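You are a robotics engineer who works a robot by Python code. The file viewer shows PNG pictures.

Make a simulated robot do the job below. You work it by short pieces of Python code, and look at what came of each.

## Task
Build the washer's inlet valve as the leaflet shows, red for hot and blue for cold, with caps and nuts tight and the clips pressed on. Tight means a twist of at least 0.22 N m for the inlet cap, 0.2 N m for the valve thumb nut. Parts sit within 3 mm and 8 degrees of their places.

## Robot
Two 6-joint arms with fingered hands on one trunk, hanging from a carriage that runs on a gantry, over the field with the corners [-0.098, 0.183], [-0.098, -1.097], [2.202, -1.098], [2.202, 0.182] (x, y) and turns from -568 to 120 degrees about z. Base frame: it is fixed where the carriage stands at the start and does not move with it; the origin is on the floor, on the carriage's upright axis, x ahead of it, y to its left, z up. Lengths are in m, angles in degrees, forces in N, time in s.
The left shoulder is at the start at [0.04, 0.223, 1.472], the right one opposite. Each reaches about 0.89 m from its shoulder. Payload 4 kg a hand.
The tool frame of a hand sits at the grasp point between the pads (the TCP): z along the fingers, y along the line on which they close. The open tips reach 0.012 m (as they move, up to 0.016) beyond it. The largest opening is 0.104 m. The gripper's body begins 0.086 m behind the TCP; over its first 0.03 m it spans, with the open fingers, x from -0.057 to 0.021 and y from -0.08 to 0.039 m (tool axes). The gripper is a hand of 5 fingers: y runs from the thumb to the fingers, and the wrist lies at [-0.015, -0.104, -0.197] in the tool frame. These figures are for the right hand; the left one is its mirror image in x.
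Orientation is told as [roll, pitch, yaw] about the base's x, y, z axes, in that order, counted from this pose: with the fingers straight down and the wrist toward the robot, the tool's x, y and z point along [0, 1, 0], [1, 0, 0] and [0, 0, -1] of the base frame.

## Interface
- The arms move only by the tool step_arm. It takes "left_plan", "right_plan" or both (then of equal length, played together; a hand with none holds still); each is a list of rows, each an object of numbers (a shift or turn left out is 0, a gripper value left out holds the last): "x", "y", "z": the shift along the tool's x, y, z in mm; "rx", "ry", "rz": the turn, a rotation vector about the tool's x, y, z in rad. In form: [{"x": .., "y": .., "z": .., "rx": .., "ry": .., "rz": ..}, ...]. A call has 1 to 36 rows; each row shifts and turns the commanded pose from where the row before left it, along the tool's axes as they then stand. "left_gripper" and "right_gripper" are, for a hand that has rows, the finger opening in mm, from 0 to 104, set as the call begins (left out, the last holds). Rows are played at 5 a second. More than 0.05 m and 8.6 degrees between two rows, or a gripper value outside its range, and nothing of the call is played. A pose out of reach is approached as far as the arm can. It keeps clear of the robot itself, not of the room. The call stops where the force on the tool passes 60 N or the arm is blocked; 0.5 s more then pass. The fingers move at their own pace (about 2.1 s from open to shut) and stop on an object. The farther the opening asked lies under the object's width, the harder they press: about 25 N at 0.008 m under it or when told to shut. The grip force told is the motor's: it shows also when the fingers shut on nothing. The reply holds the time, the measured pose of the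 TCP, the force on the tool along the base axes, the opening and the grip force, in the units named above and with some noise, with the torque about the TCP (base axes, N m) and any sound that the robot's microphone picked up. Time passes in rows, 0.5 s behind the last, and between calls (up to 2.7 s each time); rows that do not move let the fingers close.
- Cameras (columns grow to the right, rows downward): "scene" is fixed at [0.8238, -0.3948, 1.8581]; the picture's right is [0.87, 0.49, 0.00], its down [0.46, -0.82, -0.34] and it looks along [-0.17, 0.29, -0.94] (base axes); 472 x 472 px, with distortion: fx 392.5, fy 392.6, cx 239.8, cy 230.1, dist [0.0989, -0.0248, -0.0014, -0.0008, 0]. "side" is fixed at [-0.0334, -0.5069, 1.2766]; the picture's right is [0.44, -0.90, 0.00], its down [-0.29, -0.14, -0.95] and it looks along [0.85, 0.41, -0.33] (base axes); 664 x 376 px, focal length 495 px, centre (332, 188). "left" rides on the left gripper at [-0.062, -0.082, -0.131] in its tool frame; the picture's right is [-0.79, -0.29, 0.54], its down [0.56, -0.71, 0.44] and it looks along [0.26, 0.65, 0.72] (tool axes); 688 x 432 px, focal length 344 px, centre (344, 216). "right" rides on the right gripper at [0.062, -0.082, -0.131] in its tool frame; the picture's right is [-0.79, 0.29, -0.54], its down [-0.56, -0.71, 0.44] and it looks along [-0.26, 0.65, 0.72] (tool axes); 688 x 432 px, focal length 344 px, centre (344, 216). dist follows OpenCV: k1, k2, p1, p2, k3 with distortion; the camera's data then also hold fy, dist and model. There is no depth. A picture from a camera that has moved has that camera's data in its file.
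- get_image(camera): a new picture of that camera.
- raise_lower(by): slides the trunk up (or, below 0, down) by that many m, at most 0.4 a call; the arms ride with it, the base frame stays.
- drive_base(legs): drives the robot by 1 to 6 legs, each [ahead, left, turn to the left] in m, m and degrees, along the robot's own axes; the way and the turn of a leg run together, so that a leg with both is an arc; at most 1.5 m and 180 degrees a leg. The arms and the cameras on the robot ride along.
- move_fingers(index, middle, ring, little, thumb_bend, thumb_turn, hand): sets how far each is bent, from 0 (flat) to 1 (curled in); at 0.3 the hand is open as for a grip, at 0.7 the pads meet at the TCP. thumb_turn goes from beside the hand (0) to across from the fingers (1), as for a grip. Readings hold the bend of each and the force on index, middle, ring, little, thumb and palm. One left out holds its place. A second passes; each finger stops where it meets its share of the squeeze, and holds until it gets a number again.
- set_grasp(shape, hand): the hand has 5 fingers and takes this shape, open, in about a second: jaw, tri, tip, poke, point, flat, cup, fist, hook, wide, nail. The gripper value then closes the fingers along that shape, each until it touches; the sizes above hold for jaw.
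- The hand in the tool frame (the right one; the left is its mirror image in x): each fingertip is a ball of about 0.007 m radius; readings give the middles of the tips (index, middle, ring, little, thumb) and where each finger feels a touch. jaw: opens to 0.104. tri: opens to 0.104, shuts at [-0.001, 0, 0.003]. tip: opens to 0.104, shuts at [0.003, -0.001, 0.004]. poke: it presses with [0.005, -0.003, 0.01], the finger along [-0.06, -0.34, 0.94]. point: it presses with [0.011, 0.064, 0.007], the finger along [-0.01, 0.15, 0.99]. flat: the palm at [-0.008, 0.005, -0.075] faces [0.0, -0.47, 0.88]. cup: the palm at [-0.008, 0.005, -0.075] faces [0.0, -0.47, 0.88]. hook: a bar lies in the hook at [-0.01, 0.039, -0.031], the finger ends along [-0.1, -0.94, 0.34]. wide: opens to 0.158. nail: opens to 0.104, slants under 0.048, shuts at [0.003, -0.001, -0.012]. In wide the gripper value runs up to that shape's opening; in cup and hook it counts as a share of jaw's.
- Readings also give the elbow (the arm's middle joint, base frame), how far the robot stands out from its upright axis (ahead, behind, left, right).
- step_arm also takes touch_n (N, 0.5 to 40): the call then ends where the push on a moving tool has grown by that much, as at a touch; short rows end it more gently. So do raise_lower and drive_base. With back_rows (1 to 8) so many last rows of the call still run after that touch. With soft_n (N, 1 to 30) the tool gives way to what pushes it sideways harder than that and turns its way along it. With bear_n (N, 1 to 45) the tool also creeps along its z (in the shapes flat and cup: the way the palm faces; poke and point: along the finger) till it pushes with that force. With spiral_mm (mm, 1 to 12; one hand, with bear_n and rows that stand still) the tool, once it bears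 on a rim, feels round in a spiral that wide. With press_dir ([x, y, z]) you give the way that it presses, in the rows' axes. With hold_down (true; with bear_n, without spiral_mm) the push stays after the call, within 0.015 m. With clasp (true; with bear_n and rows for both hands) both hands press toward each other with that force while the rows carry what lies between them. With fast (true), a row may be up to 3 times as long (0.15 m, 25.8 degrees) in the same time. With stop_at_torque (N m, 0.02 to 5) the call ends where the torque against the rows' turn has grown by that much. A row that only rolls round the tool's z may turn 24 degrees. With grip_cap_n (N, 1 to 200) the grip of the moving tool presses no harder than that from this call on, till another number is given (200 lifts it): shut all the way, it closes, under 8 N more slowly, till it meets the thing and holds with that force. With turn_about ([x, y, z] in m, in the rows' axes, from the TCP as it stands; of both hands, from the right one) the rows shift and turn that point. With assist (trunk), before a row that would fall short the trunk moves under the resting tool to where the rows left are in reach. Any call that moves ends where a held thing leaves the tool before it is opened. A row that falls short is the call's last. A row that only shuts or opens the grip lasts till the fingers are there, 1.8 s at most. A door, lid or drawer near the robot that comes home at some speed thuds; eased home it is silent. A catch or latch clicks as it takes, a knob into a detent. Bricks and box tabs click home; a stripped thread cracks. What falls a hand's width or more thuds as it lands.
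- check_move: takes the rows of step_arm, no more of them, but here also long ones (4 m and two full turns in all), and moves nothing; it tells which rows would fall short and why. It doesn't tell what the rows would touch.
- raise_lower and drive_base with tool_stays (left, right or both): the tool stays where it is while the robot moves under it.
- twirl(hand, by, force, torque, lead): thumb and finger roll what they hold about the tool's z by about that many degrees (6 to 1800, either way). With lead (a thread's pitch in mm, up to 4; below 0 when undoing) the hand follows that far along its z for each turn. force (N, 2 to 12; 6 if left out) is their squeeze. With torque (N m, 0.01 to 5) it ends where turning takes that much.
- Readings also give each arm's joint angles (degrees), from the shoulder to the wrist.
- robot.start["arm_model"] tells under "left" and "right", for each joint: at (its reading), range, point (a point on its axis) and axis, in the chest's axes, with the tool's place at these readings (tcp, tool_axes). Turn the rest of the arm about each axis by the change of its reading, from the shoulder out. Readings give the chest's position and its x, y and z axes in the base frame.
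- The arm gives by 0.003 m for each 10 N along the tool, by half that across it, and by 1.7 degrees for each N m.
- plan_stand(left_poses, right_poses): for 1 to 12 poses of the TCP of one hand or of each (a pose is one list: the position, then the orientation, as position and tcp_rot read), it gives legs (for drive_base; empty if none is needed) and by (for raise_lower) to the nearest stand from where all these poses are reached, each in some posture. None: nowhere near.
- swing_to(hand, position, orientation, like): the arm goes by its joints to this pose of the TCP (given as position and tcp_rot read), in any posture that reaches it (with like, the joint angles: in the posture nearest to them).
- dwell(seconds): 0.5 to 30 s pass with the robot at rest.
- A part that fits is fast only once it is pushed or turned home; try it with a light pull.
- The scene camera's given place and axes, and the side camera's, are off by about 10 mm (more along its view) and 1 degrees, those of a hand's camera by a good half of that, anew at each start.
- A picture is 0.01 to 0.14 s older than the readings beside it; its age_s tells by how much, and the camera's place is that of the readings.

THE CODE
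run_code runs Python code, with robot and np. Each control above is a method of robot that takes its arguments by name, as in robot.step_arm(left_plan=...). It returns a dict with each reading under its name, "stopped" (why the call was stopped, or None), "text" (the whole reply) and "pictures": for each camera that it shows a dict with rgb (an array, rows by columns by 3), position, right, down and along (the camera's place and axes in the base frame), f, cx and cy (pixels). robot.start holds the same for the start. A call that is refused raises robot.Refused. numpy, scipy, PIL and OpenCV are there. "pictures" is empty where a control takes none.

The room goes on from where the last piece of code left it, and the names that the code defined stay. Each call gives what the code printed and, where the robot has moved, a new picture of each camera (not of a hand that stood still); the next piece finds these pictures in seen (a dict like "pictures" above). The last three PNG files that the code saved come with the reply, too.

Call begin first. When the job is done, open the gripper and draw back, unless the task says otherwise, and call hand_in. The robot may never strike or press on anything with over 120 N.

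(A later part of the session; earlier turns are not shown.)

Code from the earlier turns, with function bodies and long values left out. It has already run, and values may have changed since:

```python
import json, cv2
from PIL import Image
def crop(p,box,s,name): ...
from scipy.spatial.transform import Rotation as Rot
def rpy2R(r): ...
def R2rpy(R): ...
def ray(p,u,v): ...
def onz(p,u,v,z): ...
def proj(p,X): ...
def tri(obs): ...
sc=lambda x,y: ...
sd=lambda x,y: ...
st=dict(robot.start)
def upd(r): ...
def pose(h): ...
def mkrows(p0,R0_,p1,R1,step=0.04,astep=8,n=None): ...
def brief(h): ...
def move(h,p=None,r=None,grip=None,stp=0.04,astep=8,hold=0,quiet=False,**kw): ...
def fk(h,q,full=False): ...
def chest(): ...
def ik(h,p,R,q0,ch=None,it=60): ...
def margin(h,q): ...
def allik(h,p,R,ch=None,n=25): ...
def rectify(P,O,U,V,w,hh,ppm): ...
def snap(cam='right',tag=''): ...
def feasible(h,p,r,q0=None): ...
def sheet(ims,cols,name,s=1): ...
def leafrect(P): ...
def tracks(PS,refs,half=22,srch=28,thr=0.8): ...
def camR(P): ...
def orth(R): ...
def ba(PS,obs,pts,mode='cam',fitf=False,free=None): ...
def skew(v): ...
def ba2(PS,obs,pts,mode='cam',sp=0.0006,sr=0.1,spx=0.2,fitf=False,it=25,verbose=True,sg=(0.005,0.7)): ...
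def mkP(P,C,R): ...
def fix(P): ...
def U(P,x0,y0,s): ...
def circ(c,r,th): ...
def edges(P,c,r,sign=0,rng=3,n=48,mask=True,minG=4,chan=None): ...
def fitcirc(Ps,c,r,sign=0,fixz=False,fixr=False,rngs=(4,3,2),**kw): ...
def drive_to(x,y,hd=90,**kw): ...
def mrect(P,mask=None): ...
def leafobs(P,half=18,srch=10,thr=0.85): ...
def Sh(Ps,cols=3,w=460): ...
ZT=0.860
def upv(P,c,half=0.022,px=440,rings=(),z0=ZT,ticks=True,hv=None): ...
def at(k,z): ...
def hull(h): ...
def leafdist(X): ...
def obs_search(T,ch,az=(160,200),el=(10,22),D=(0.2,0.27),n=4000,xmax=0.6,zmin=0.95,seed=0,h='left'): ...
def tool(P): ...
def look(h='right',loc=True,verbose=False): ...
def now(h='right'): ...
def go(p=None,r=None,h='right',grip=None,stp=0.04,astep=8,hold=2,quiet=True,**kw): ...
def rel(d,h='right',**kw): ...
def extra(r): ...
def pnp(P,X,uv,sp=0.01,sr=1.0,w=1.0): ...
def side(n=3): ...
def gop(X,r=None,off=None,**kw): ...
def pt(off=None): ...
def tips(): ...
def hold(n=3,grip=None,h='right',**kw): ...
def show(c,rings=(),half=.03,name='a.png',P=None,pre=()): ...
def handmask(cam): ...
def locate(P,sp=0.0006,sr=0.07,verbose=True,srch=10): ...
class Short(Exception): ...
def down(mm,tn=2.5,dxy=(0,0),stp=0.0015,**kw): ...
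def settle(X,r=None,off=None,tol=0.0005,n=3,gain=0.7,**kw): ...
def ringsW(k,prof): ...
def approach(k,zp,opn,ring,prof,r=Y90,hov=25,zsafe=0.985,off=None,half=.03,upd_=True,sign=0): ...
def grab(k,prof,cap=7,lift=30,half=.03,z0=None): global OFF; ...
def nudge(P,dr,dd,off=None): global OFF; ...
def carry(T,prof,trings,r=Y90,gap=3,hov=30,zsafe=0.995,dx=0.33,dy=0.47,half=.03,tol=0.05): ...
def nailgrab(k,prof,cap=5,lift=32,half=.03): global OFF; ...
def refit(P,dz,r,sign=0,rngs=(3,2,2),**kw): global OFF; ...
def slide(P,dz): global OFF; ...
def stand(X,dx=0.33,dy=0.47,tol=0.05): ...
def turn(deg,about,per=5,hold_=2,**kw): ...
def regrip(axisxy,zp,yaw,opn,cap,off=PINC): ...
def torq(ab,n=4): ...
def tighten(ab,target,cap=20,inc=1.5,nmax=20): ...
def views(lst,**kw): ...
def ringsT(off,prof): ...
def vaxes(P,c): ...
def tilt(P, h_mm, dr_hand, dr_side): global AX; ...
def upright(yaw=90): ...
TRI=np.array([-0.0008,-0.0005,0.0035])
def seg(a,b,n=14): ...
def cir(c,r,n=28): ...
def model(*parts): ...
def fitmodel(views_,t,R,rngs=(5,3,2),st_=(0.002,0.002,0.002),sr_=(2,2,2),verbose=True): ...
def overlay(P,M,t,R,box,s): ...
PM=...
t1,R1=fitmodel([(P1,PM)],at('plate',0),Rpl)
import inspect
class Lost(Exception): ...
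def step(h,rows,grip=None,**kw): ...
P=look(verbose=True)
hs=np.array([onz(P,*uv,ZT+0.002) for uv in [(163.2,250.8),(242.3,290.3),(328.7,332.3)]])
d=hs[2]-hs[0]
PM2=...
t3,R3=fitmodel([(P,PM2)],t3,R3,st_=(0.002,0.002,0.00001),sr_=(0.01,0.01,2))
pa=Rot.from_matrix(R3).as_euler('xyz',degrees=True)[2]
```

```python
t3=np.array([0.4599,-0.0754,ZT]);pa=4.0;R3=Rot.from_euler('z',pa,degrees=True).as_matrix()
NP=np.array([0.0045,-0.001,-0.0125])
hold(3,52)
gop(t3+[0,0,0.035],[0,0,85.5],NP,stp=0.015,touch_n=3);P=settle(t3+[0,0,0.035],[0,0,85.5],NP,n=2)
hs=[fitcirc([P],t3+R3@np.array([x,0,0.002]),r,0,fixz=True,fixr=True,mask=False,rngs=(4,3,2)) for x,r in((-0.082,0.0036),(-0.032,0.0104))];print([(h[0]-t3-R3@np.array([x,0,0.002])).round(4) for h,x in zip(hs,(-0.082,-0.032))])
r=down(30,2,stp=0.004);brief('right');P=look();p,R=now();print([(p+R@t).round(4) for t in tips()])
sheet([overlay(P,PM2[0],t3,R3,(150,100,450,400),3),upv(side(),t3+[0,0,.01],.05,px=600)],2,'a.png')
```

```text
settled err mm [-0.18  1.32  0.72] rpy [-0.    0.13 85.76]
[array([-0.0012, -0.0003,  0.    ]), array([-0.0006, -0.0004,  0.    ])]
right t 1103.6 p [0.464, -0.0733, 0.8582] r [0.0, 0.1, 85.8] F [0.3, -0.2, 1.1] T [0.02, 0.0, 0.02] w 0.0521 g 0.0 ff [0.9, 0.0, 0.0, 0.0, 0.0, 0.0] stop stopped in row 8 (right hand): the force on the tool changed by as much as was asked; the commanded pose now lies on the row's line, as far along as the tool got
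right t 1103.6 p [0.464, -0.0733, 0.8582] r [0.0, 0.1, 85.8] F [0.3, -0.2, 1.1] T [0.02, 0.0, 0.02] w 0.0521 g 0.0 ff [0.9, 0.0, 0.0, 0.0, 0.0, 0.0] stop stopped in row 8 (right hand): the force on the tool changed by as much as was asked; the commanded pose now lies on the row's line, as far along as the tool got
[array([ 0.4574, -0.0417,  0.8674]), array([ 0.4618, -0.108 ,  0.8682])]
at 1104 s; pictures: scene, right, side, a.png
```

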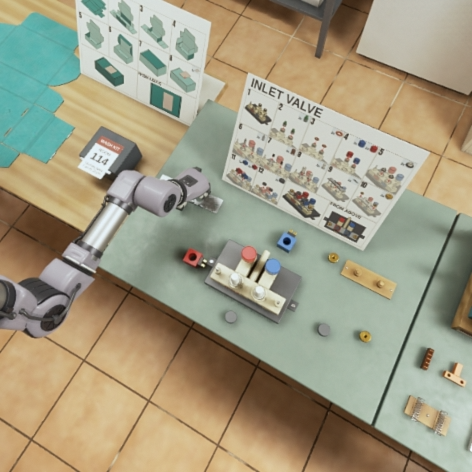

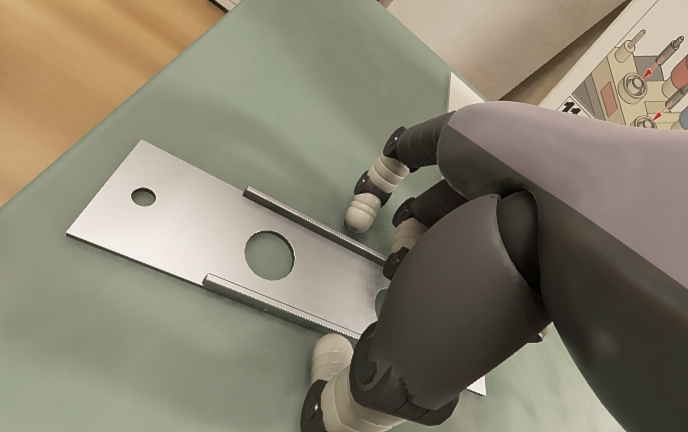

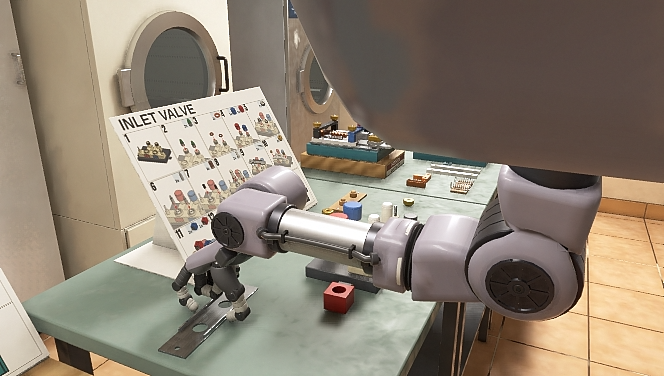

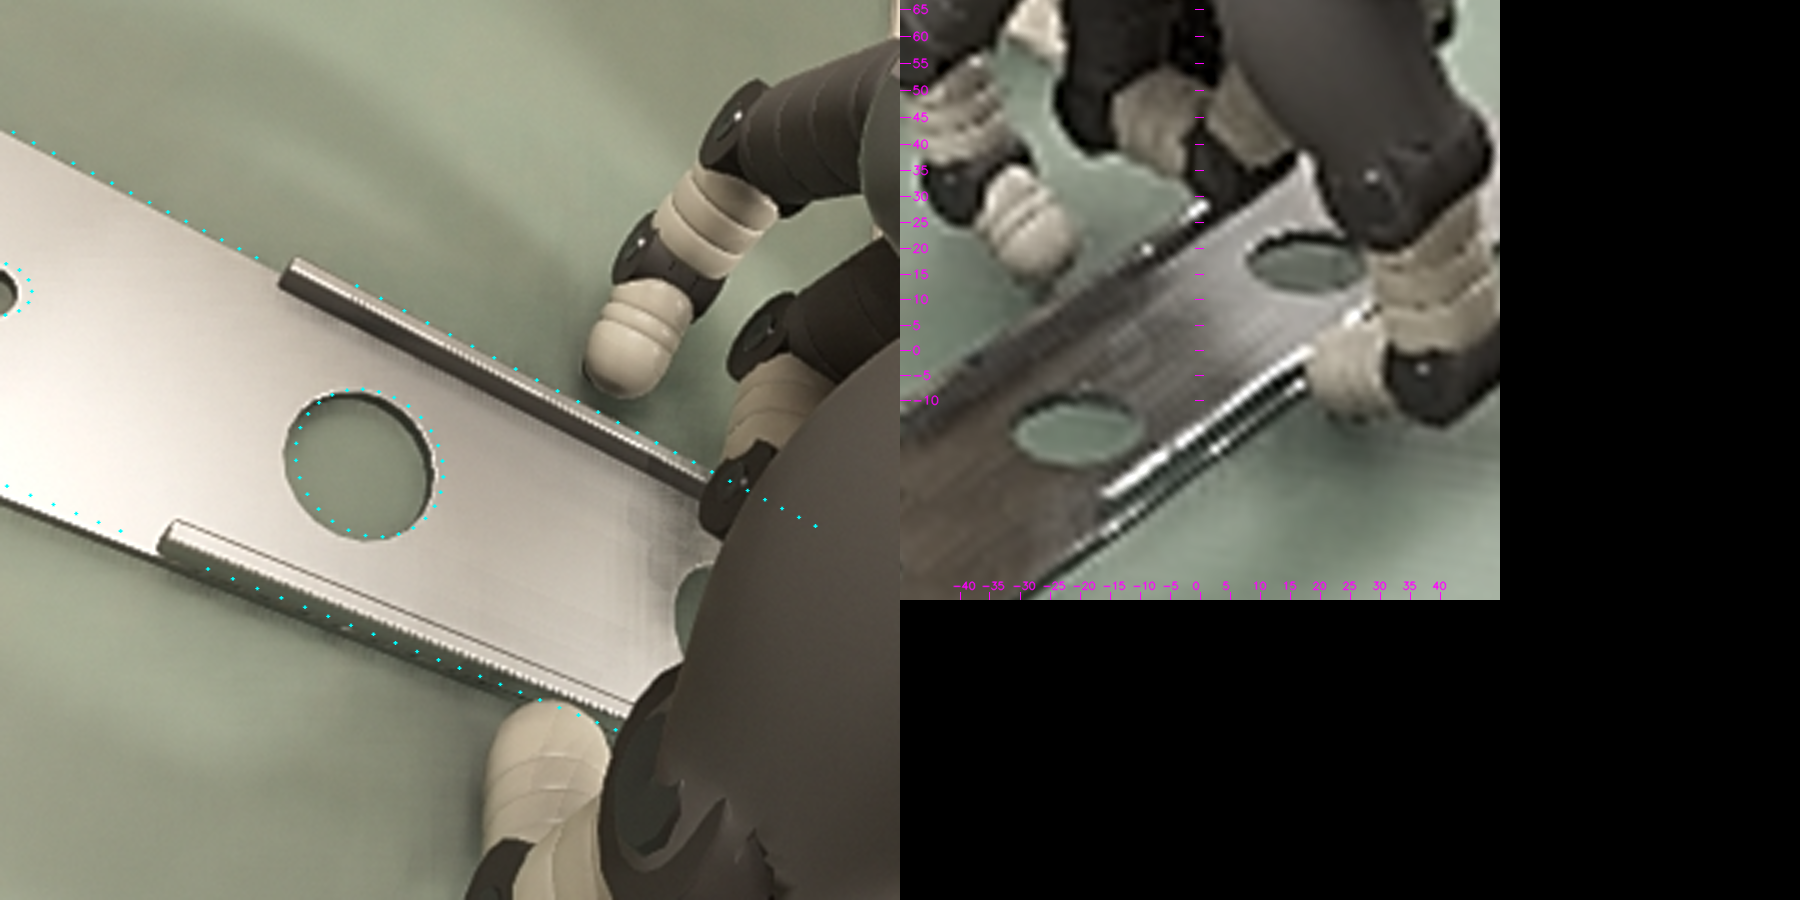

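```python
t3=np.array([0.4590,-0.0758,ZT])
r=hold(6,bear_n=3);brief('right')
r=hold(8,0,grip_cap_n=7,bear_n=3);brief('right');print(tips(),[l for l in r['text'].split('\n') if 'right_touch' in l])
P=look();p,R=now();print([(p+R@t).round(4) for t in tips()])
sheet([overlay(P,PM2[0],t3,R3,(150,100,450,400),3),upv(side(),t3+[0,0,.01],.05,px=600)],2,'a.png')
```

```text
right t 1104.9 p [0.4637, -0.0728, 0.8578] r [0.1, 0.1, 85.8] F [-1.2, -0.8, 3.3] T [0.01, 0.03, 0.01] w 0.0519 g 0.2 ff [1.8, 0.0, 0.0, 0.0, 1.0, 0.1] stop None
right t 1107.0 p [0.4652, -0.0729, 0.8551] r [0.0, 0.1, 85.8] F [0.2, -0.7, 2.9] T [0.0, 0.03, 0.0] w 0.0391 g 7.5 ff [6.3, 0.0, 0.1, 0.0, 6.8, 0.0] stop None
(array([ 0.0084,  0.025 , -0.0134]), array([ 0.0002, -0.0291, -0.0141])) ['right_touch: [[0.0084, 0.0206, -0.0127], -, -, -, [0.0007, -0.0225, -0.0141]]']
[array([ 0.4579, -0.0476,  0.8691]), array([ 0.4621, -0.1022,  0.8699])]
at 1107 s; pictures: scene, right, side, a.png
```

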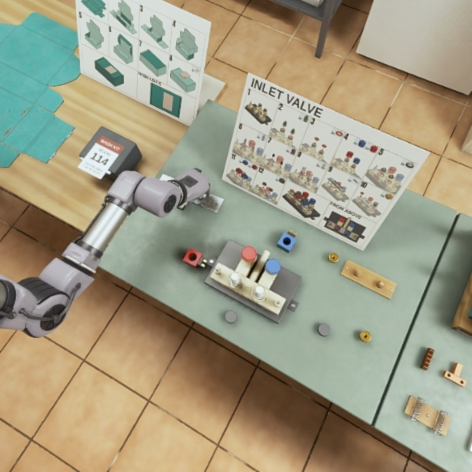

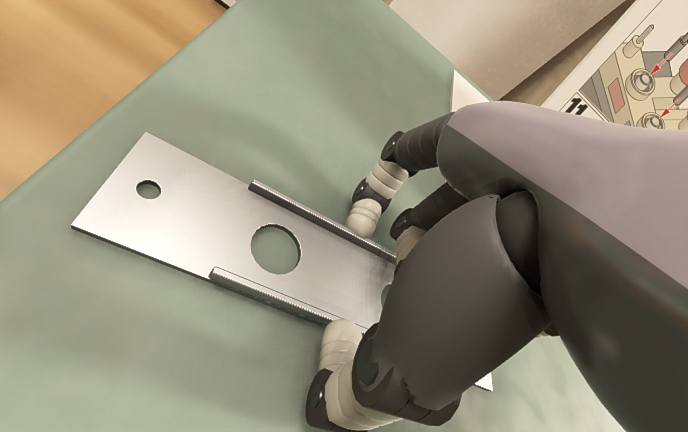

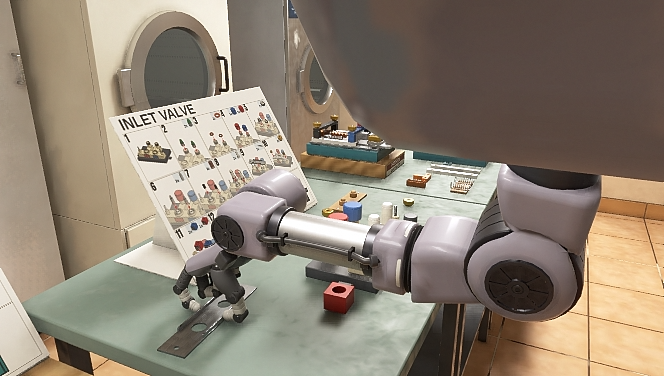

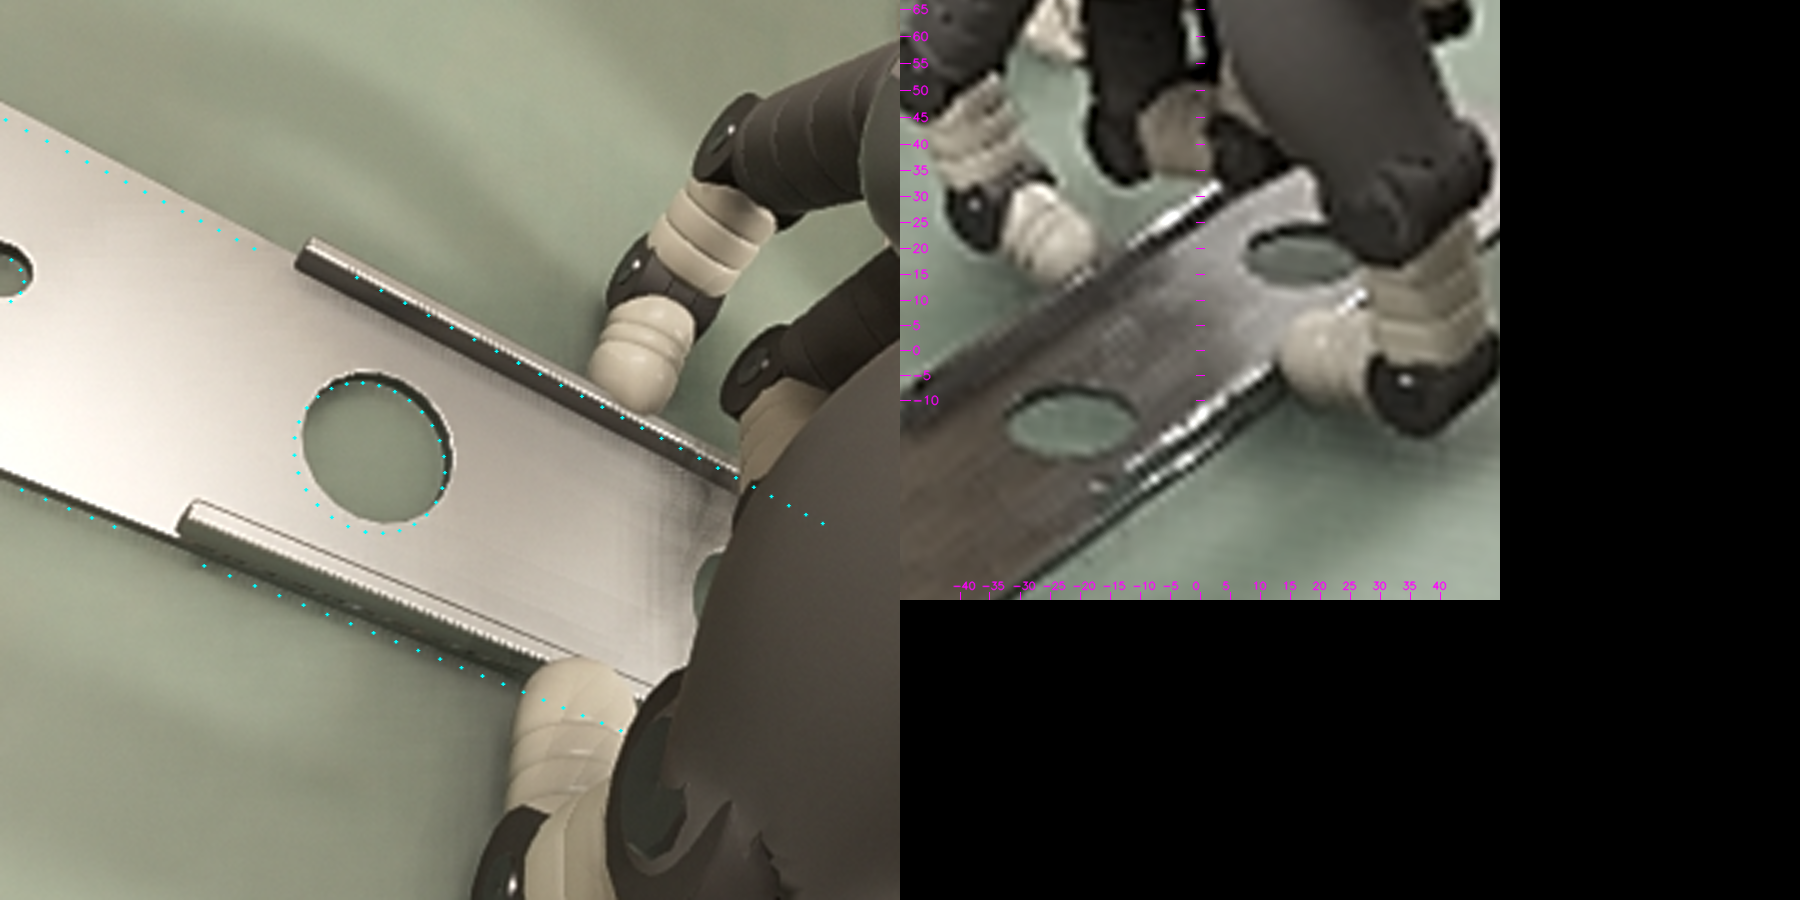

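```python
def tch(r): return [l for l in r['text'].split('\n') if 'right_touch' in l]
def pfit(P,t,R,**kw):
    t_,R_=fitmodel([(P,PM2)],t,R,**kw);p,Rt=tool(P)
    print('plate',t_.round(4),Rot.from_matrix(R_).as_euler('xyz',degrees=True).round(2),'in tool',(Rt.T@(t_-p)*1000).round(2));return t_,R_
t4,R4=pfit(P,t3+[0,0.001,0],R3);p,Rt=tool(P);OFF=Rt.T@(t4-p);RO=Rt.T@R4
rel([0,0,8],stp=0.004);brief('right')
def pnow(): p,Rt=now();return p+Rt@OFF,Rt@RO
def pupd(**kw):
    global OFF,RO
    P=look();t,R=pfit(P,*pnow(),**kw);p,Rt=now();OFF=Rt.T@(t-p);RO=Rt.T@R;return P
P=pupd()
r=upd(robot.dwell(seconds=4));brief('right');print(tips(),tch(r));P=pupd()
sheet([overlay(P,PM2[0],*pnow(),(50,100,450,400),3),upv(side(),t3+[0,0,.01],.1,px=600)],2,'a.png')
```

```text
fit d [ 0.23  0.02 -0.02] [0.25 1.54 0.35] res 0.8
plate [ 0.4592 -0.0748  0.86  ] [0.36 1.52 4.36] in tool [ 5.08 -1.98 -4.25]
right t 1108.6 p [0.4634, -0.0739, 0.8611] r [0.0, 0.2, 85.8] F [0.1, -0.3, -1.1] T [-0.01, 0.01, 0.05] w 0.0373 g 7.2 ff [5.6, 0.0, 0.1, 0.0, 6.3, 0.0] stop None
fit d [-0.26  2.22 -4.41] [2.2  0.27 1.73] res 0.46
plate [ 0.4586 -0.0736  0.8617] [2.46 1.62 6.15] in tool [5.52 0.23 0.15]
right t 1112.6 p [0.4634, -0.0739, 0.8612] r [0.0, 0.2, 85.8] F [0.3, 0.4, -0.8] T [-0.03, -0.04, 0.04] w 0.0373 g 6.6 ff [5.7, 0.0, 0.0, 0.0, 6.3, 0.1] stop None
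(array([ 0.0084,  0.0241, -0.0114]), array([ 0.0002, -0.0277, -0.0118])) ['right_touch: [[0.0052, 0.0196, -0.0108], -, -, -, [0.0001, -0.0237, -0.0046]]']
fit d [ 0.36  0.13 -2.18] [-4.06  2.93  0.95] res 0.56
plate [ 0.459  -0.0734  0.8596] [-1.27  5.    6.9 ] in tool [5.17 0.39 2.33]
at 1113 s; pictures: scene, right, side
```

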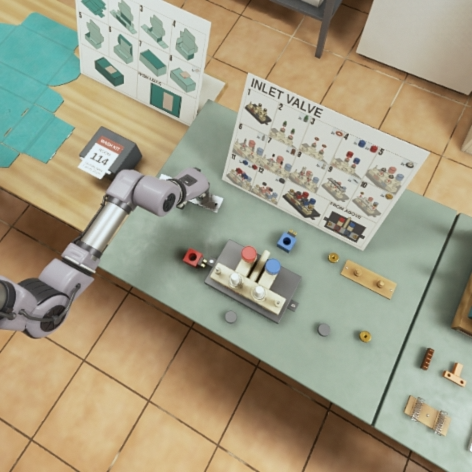

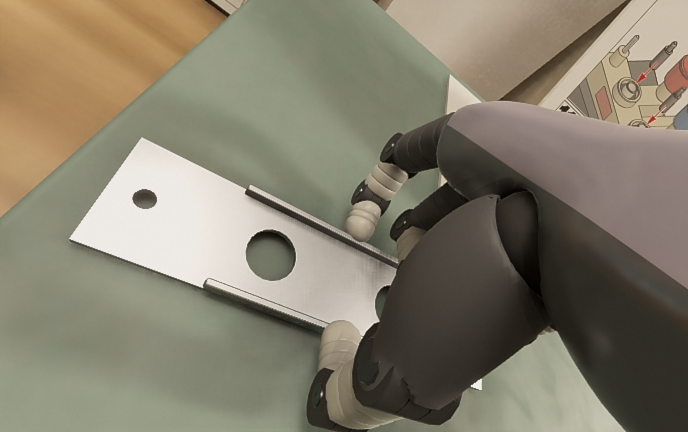

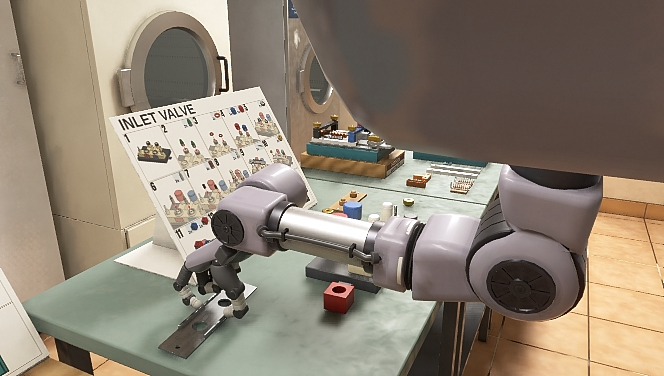

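```python
rel([0,0,8],stp=0.004);r=upd(robot.dwell(seconds=2));brief('right');print(tips(),tch(r))
P=look();S_=side(5);c=pt(NP)
sheet([cv2.resize(P['rgb'][100:400,50:500],None,fx=2.5,fy=2.5,interpolation=cv2.INTER_CUBIC),upv(S_,c,.09,px=750)],2,'b.png')
```

```text
right t 1115.6 p [0.4649, -0.0746, 0.87] r [0.0, 0.2, 85.8] F [0.4, -1.0, -3.0] T [-0.01, 0.0, -0.03] w 0.0367 g 6.8 ff [6.3, 0.0, 0.1, 0.0, 6.5, 0.0] stop None
(array([ 0.0079,  0.0256, -0.012 ]), array([-0.0003, -0.0277, -0.0132])) ['right_touch: [[0.0065, 0.0193, -0.0104], -, -, -, [0.0005, -0.0229, -0.0045]]']
at 1116 s; pictures: scene, right, side
```

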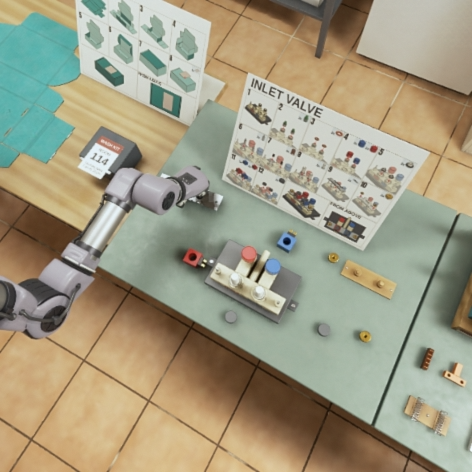

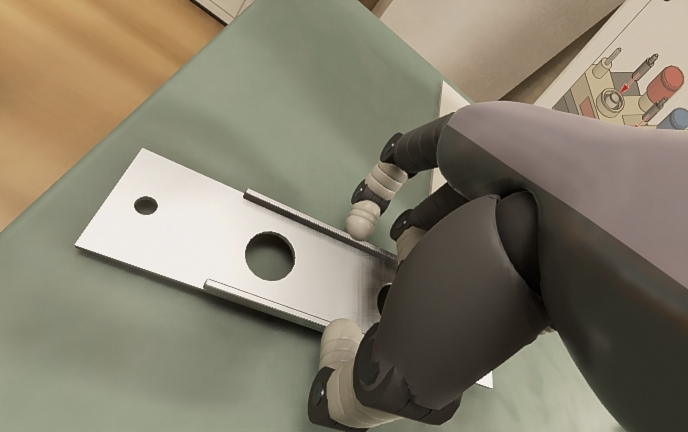

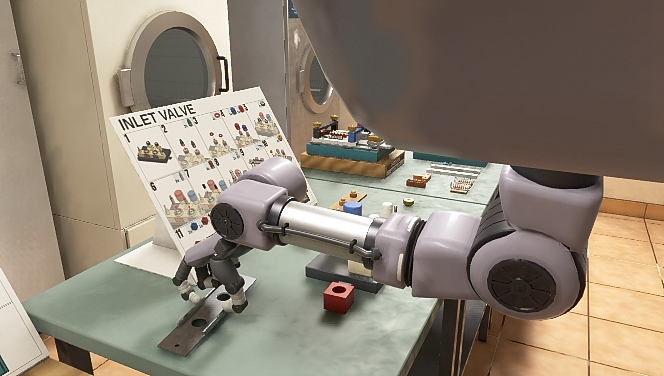

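```python
import os,time
print(os.getcwd(),[(f,os.path.getsize(f)) for f in os.listdir('.') if f.endswith('.png')][:40])
sheet([cv2.resize(P['rgb'][100:400,50:500],None,fx=2,fy=2,interpolation=cv2.INTER_CUBIC),upv(S_,c,.09,px=600)],2,'c.png')
```

```text
/workdir/runs/start0 [('a.png', 1068710), ('c.png', 674336), ('b.png', 1073550)]
at 1116 s; pictures: c.png
```

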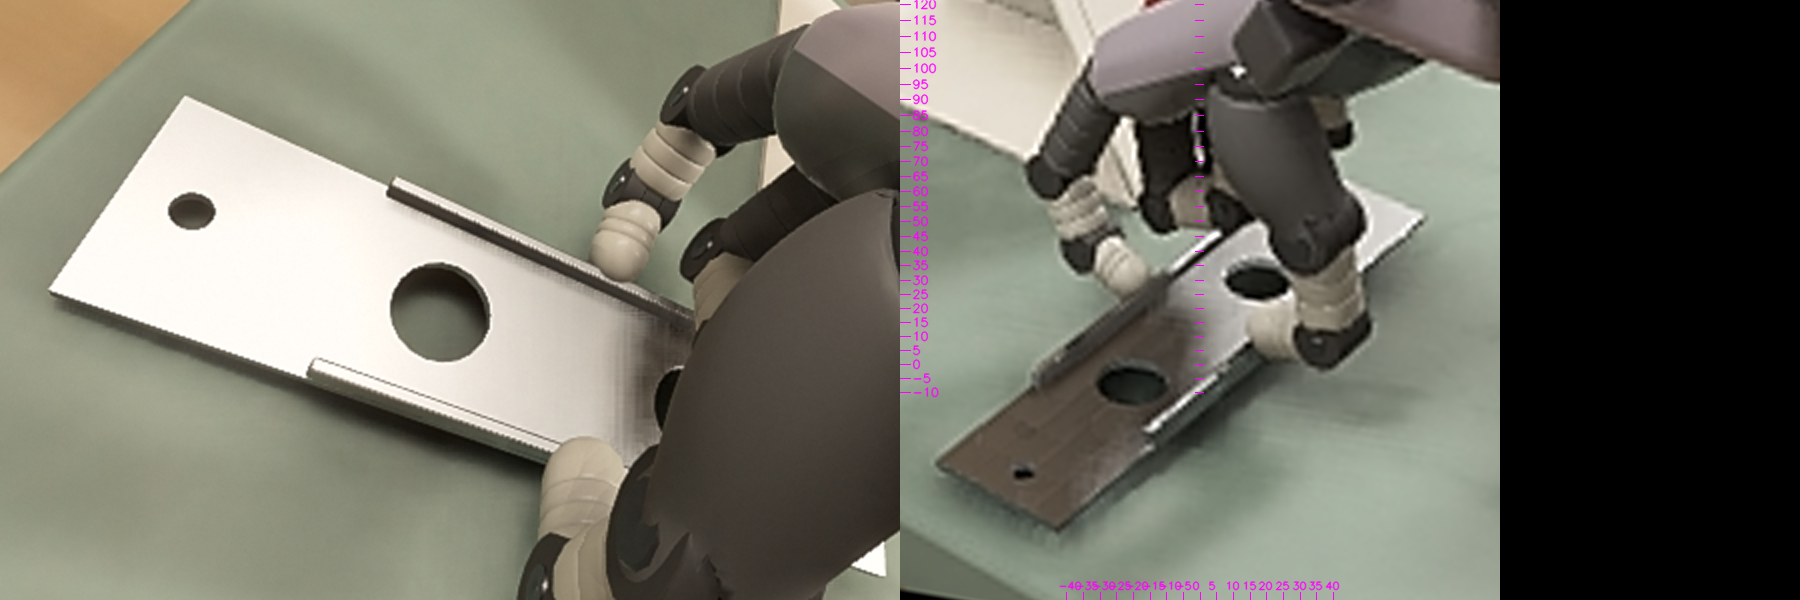

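```python
def sheet(ims,cols,name,s=1):
    ims=[cv2.resize(i,None,fx=s,fy=s,interpolation=cv2.INTER_CUBIC if s>1 else cv2.INTER_AREA) if s!=1 else i for i in ims]
    H=max(i.shape[0] for i in ims);W_=max(i.shape[1] for i in ims)
    rows=(len(ims)+cols-1)//cols
    out=np.zeros((H*rows,W_*cols,3),np.uint8)
    for k,i in enumerate(ims): out[k//cols*H:k//cols*H+i.shape[0],k%cols*W_:k%cols*W_+i.shape[1]]=i
    Image.fromarray(out).save(name)
    while os.path.getsize(name)>980000:
        out=cv2.resize(out,None,fx=.9,fy=.9,interpolation=cv2.INTER_AREA);Image.fromarray(out).save(name);print('sheet scaled to',out.shape)
r=down(12,2.5,stp=0.002);brief('right')
hold(4,52);rel([0,0,20],stp=0.008);Pa=look()
rel([0,0,60],stp=0.02);Pb=look()
rel([60,-60,20],stp=0.03);Pc=look()
robot.set_grasp(shape='tri',hand='right');hold(3,60)
go([0.585,-0.24,0.955],[0,0,90],stp=0.03);Pd=look(verbose=True)
sheet([upv(Pd,at('coilR',14),.045,px=600),upv(side(),at('coilR',14),.045,px=600),Pb['rgb'],Pc['rgb']],2,'a.png')
```

```text
right t 1117.6 p [0.463, -0.0733, 0.8626] r [0.0, 0.3, 85.8] F [-0.1, -0.5, -1.4] T [-0.05, -0.03, 0.02] w 0.0371 g 6.7 ff [5.7, 0.0, 0.0, 0.1, 6.3, 0.0] stop stopped in row 7 (right hand): the force on the tool changed by as much as was asked; the commanded pose now lies on the row's line, as far along as the tool got
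right t 1117.6 p [0.463, -0.0733, 0.8626] r [0.0, 0.3, 85.8] F [-0.1, -0.5, -1.4] T [-0.05, -0.03, 0.02] w 0.0371 g 6.7 ff [5.7, 0.0, 0.0, 0.1, 6.3, 0.0] stop stopped in row 7 (right hand): the force on the tool changed by as much as was asked; the commanded pose now lies on the row's line, as far along as the tool got
Traceback (most recent call last):
  File "code121", line 15, in <module>
    go([0.585,-0.24,0.955],[0,0,90],stp=0.03);Pd=look(verbose=True)
    ~~^^^^^^^^^^^^^^^^^^^^^^^^^^^^^^^^^^^^^^^
  File "code24", line 19, in go
    res=step(h,rows[:36],grip,**kw);rows=rows[36:]
  File "code113", line 7, in step
    if 'out of reach' in l: raise Short(l)
                            ^^^^^^^^^^^^^^
Short: right hand out of reach, approached as far as the arm can: row 5 (row 5: the arm can't take that pose from this posture; short by 0.022 m and 1.0 degrees)
at 1128 s; pictures: scene, right, side
```

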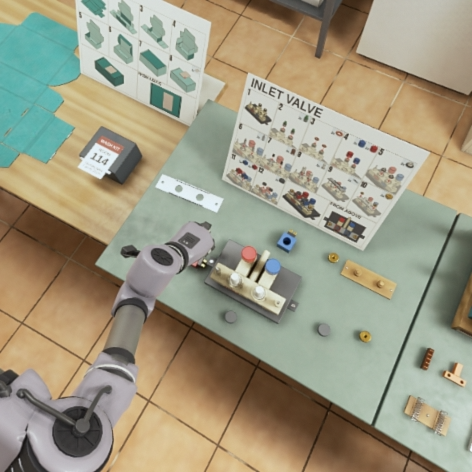

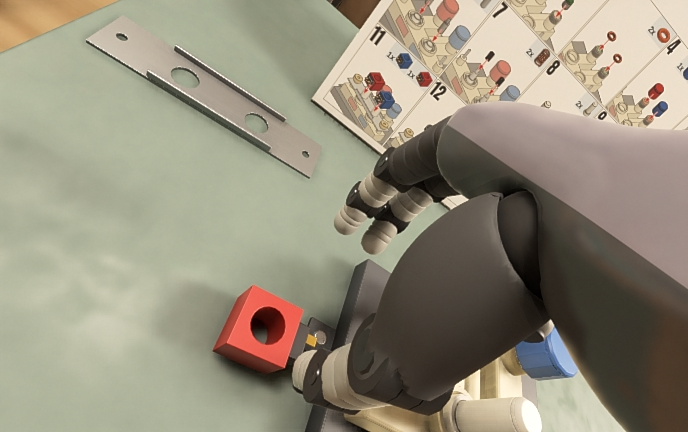

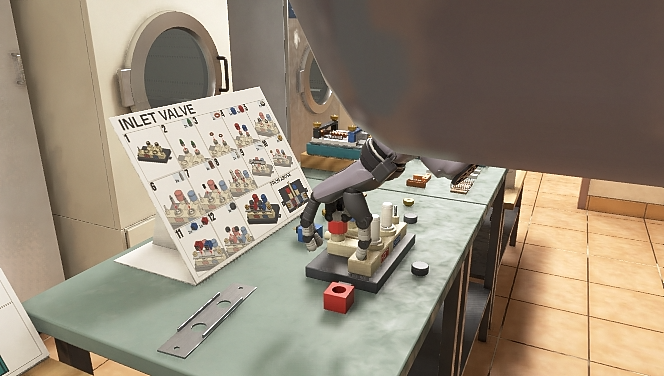

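```python
look();rel([-20,15,30],stp=0.02);stand(at('coilR',0),0.33,0.46);look()
go([0.575,-0.235,0.945],[0,0,90],stp=0.02);Pd=look(verbose=True);brief('right')
go([0.568,-0.231,0.915],[0,0,90],stp=0.02,touch_n=3);Pe=look(verbose=True)
sheet([upv(Pd,at('coilR',14),.04,px=560),upv(Pe,at('coilR',14),.04,px=560),upv(side(),at('coilR',14),.04,px=560)],3,'a.png')
```

```text
Traceback (most recent call last):
  File "code122", line 1, in <module>
    look();rel([-20,15,30],stp=0.02);stand(at('coilR',0),0.33,0.46);look()
           ~~~^^^^^^^^^^^^^^^^^^^^^^
  File "code24", line 23, in rel
    def rel(d,h='right',**kw): return go(now(h)[0]+np.array(d,float)/1000,h=h,**kw)
                                      ~~^^^^^^^^^^^^^^^^^^^^^^^^^^^^^^^^^^^^^^^^^^^
  File "code24", line 19, in go
    res=step(h,rows[:36],grip,**kw);rows=rows[36:]
  File "code113", line 7, in step
    if 'out of reach' in l: raise Short(l)
                            ^^^^^^^^^^^^^^
Short: right hand out of reach, approached as far as the arm can: row 1 (row 1: the arm can't take that pose from this posture; short by 0.014 m and 0.0 degrees)
at 1128 s; pictures: scene, right, side
```

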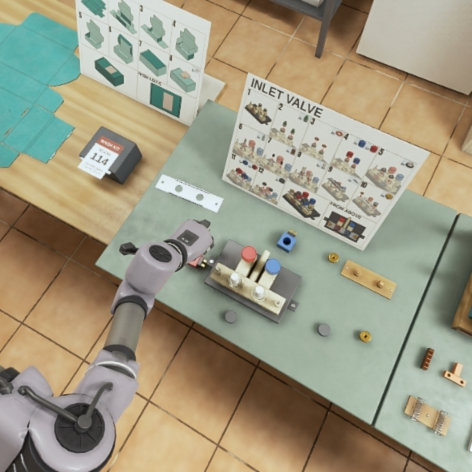

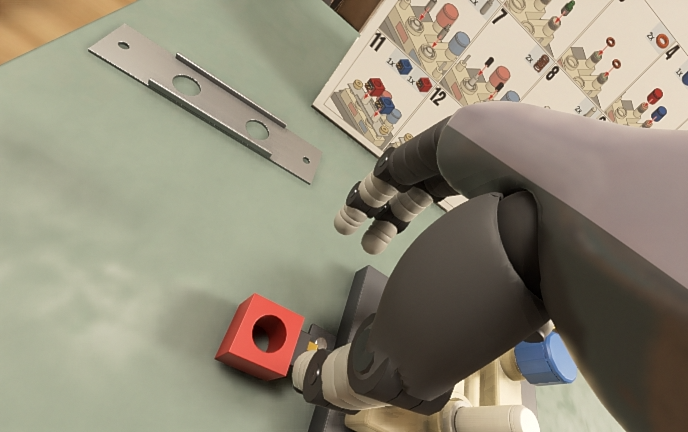

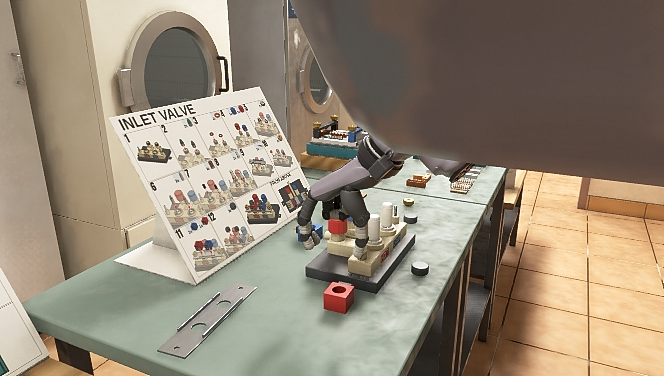

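```python
brief('right');print(st['right_joints'] if 'right_joints' in st else [k for k in st if 'joint' in k])
c,C=chest();drive_to(c[0],-0.69)
look();go([0.46,-0.25,0.975],[0,0,90],stp=0.03);brief('right')
drive_to(0.21,-0.69);look()
go([0.575,-0.235,0.945],[0,0,90],stp=0.02);Pd=look(verbose=True);brief('right')
go([0.568,-0.231,0.915],[0,0,90],stp=0.02,touch_n=3);Pe=look(verbose=True)
sheet([upv(Pd,at('coilR',14),.04,px=560),upv(Pe,at('coilR',14),.04,px=560),upv(side(),at('coilR',14),.04,px=560)],3,'a.png')
```

```text
right t 1128.1 p [0.5698, -0.2207, 0.9579] r [-0.2, -0.2, 89.0] F [0.6, -0.6, 0.4] T [-0.02, 0.0, -0.01] w 0.061 g 0.0 ff [0.0, 0.0, 0.0, 0.0, 0.0, 0.0] stop None
['left_joint angles', 'right_joint angles', "left joints allow a turn about the tool's z of", "right joints allow a turn about the tool's z of"]
base [0.1165, -0.6882, 1.4132] None
right t 1132.2 p [0.4602, -0.2503, 0.9767] r [0.0, 0.0, 90.0] F [-0.4, 0.3, 0.2] T [0.0, 0.02, 0.01] w 0.061 g 0.0 ff [0.0, 0.0, 0.0, 0.0, 0.0, 0.1] stop None
base [0.2096, -0.6894, 1.4135] None
loc n 48 0 d [-0.14  0.45 -0.68] [-0.06  0.01  0.05]
right t 1135.2 p [0.5753, -0.2362, 0.9452] r [0.0, 0.0, 90.0] F [-0.8, 0.3, 0.5] T [0.0, 0.01, -0.02] w 0.061 g 0.1 ff [0.0, 0.0, 0.0, 0.0, 0.0, 0.0] stop None
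loc n 42 0 d [ 0.25  0.42 -0.01] [-0.   -0.02  0.01]
at 1137 s; pictures: scene, right, left, side, a.png
```

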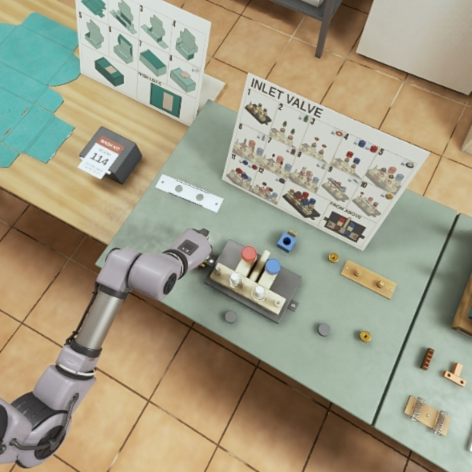

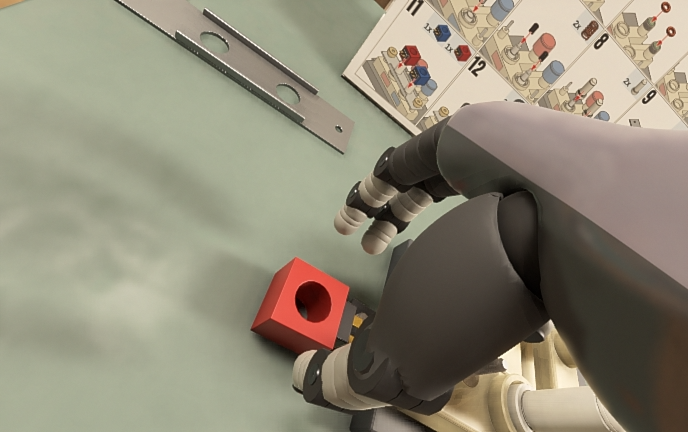

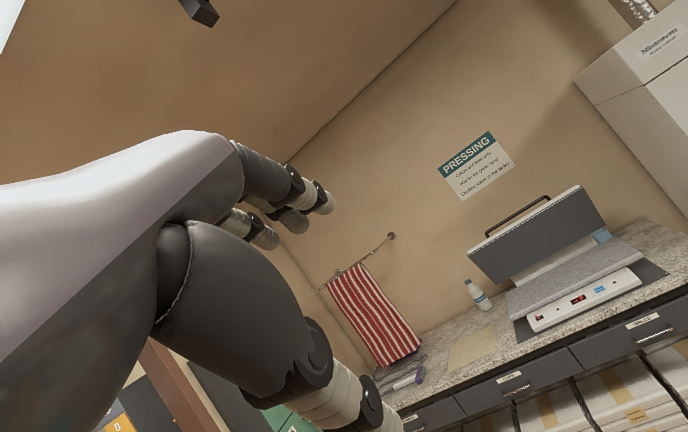

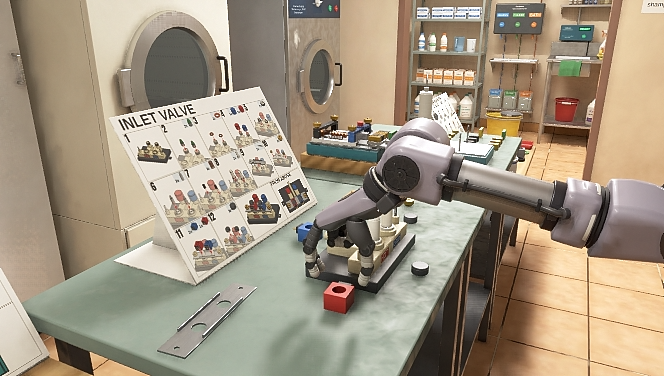

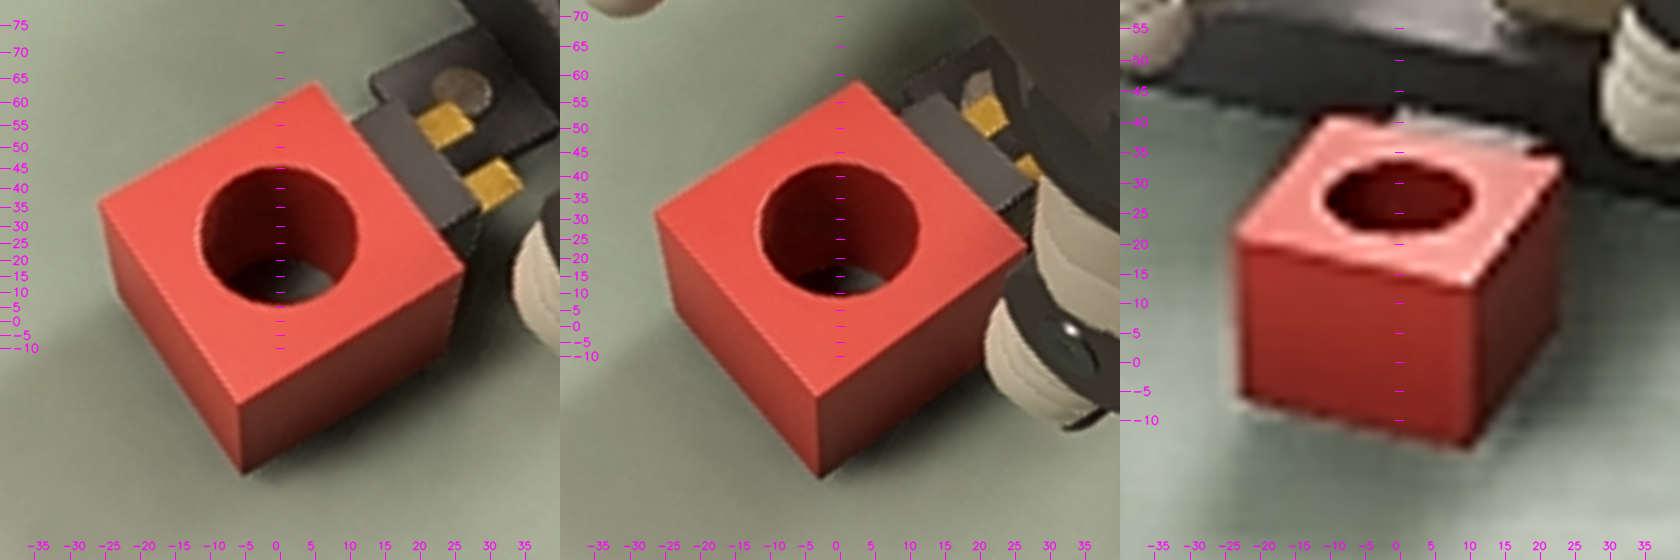

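```python
def unv(P,c,half,px,u,v,z):
    c=np.array(c,float);a=c-P['position'];a/=np.linalg.norm(a);r=np.cross(a,[0,0,1.]);r/=np.linalg.norm(r);d=np.cross(a,r);ppm=px/2/half
    X=c+(u/ppm-half)*r+(v/ppm-half)*d;dd=X-P['position'];return P['position']+dd*(z-P['position'][2])/dd[2]
cs=np.array([unv(Pd,at('coilR',14),.04,560,u,v,0.8877) for u,v in[(99,204),(316,80),(464,267),(240,404)]]);print(cs.round(4),cs.mean(0))
e=np.roll(cs,-1,0)-cs;print(np.linalg.norm(e,axis=1),np.degrees(np.arctan2(e[:,1],e[:,0])))
cs2=np.array([unv(Pe,at('coilR',14),.04,560,u-560,v,0.8877) for u,v in[(655,213),(858,80),(1027,244),(818,396)]]);print(cs2.round(4),cs2.mean(0))
e=np.roll(cs2,-1,0)-cs2;print(np.linalg.norm(e,axis=1),np.degrees(np.arctan2(e[:,1],e[:,0])))
print(unv(Pd,at('coilR',14),.04,560,244,475,0.86),unv(Pe,at('coilR',14),.04,560,820-560,479,0.86))
print(fitcirc([Pd,Pe,side()],at('coilR',27.7),0.0106,0,mask=False))
```

```text
[[ 0.5478 -0.2131  0.8877]
 [ 0.5837 -0.2106  0.8877]
 [ 0.5854 -0.2462  0.8877]
 [ 0.5499 -0.2483  0.8877]] [ 0.5667 -0.2296  0.8877]
[0.036  0.0357 0.0356 0.0353] [   3.9121  -87.2107 -176.7231   93.4355]
[[ 0.5479 -0.213   0.8877]
 [ 0.5836 -0.2106  0.8877]
 [ 0.5855 -0.2462  0.8877]
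 [ 0.5499 -0.2481  0.8877]] [ 0.5667 -0.2295  0.8877]
[0.0358 0.0356 0.0356 0.0352] [   3.7235  -86.9602 -176.8889   93.3428]
[ 0.5499 -0.248   0.86  ] [ 0.5499 -0.2479  0.86  ]
(array([ 0.5666, -0.2295,  0.8878]), np.float64(0.010645306668597783), 0.09661388428697829, 3)
at 1137 s; pictures: none, as the robot has not moved
```

```python
hw=17.85
CM=model(cir([0,0,27.8],10.65),seg([-hw,-hw,27.8],[hw,-hw,27.8],10),seg([hw,-hw,27.8],[hw,hw,27.8],10),seg([hw,hw,27.8],[-hw,hw,27.8],10),seg([-hw,hw,27.8],[-hw,-hw,27.8],10))
def boxedges(P,t,R):
    # top square + bore + the vertical and bottom edges that face this camera
    v=R.T@(P['position']-t)*1000;parts=[CM];cn=[(-hw,-hw),(hw,-hw),(hw,hw),(-hw,hw)];vis=[v[1]<-hw,v[0]>hw,v[1]>hw,v[0]<-hw]
    for i in range(4):
        a,b=cn[i],cn[(i+1)%4]
        if vis[i]: parts.append(seg([*a,0],[*b,0],10))
        if vis[i] or vis[i-1]: parts.append(seg([*a,0],[*a,27.8],8))
    return model(*parts)
def mupv(P,M,t,R,c,half=.035,px=500):
    im=upv(P,c,half,px=px,ticks=False);c=np.array(c,float);a=c-P['position'];D=np.linalg.norm(a);a/=D
    r=np.cross(a,[0,0,1.]);r/=np.linalg.norm(r);d=np.cross(a,r);ppm=px/2/half
    V=dict(position=P['position'],right=r,down=d,along=a,f=D*ppm,cx=half*ppm,cy=half*ppm)
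    for u,v in proj(V,M@R.T+t): cv2.circle(im,(int(round(u*8)),int(round(v*8))),10,(0,255,255),-1,cv2.LINE_AA,3)
    return im
def cshow(t,R,P=None,name='a.png',pre=()):
    P=P or look();S_=side();c=t+[0,0,.014]
    sheet(list(pre)+[mupv(Q,boxedges(Q,t,R)[0],t,R,c) for Q in(P,S_)],3,name)
Rz=lambda a:Rot.from_euler('z',a,degrees=True).as_matrix()
tc=np.array([0.5667,-0.2295,ZT]);Rc=Rz(3.4)
hold(3,52);X=tc+[0,0,0.018]
gop(X+[0,0,.025],[0,0,93.4],TRI,stp=0.01,touch_n=2);look()
r=gop(X,None,TRI,stp=0.008,touch_n=2);P=settle(X,[0,0,93.4],TRI,touch_n=2)
p,Rt=now();OFF=Rt.T@(tc-p);RO=Rt.T@Rc
r=hold(6,0,grip_cap_n=10);brief('right');print(tips(),tch(r))
rel([0,0,12],stp=0.006);P=look();brief('right');cshow(*pnow(),P)
```

```text
settled err mm [-0.04 -0.07  0.35] rpy [ 0.03  0.01 93.17]
right t 1143.2 p [0.5652, -0.2296, 0.8816] r [-0.1, 0.0, 93.2] F [-1.2, -0.4, -1.0] T [0.0, 0.0, 0.02] w 0.0294 g 10.7 ff [4.9, 4.7, 0.1, 0.1, 9.5, 0.0] stop None
(array([0.0068, 0.0219, 0.0043]), array([-0.0009, -0.0236,  0.0023])) ['right_touch: [[0.0081, 0.017, 0.0034], [-0.0101, 0.0175, 0.0042], -, -, [-0.0003, -0.0192, 0.0029]]']
right t 1144.4 p [0.5664, -0.229, 0.8931] r [-0.1, 0.0, 93.2] F [-0.4, 0.2, -0.3] T [0.0, -0.01, 0.03] w 0.0294 g 10.4 ff [4.8, 4.8, 0.0, 0.1, 9.5, 0.0] stop None
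at 1144 s; pictures: scene, right, side, a.png
```

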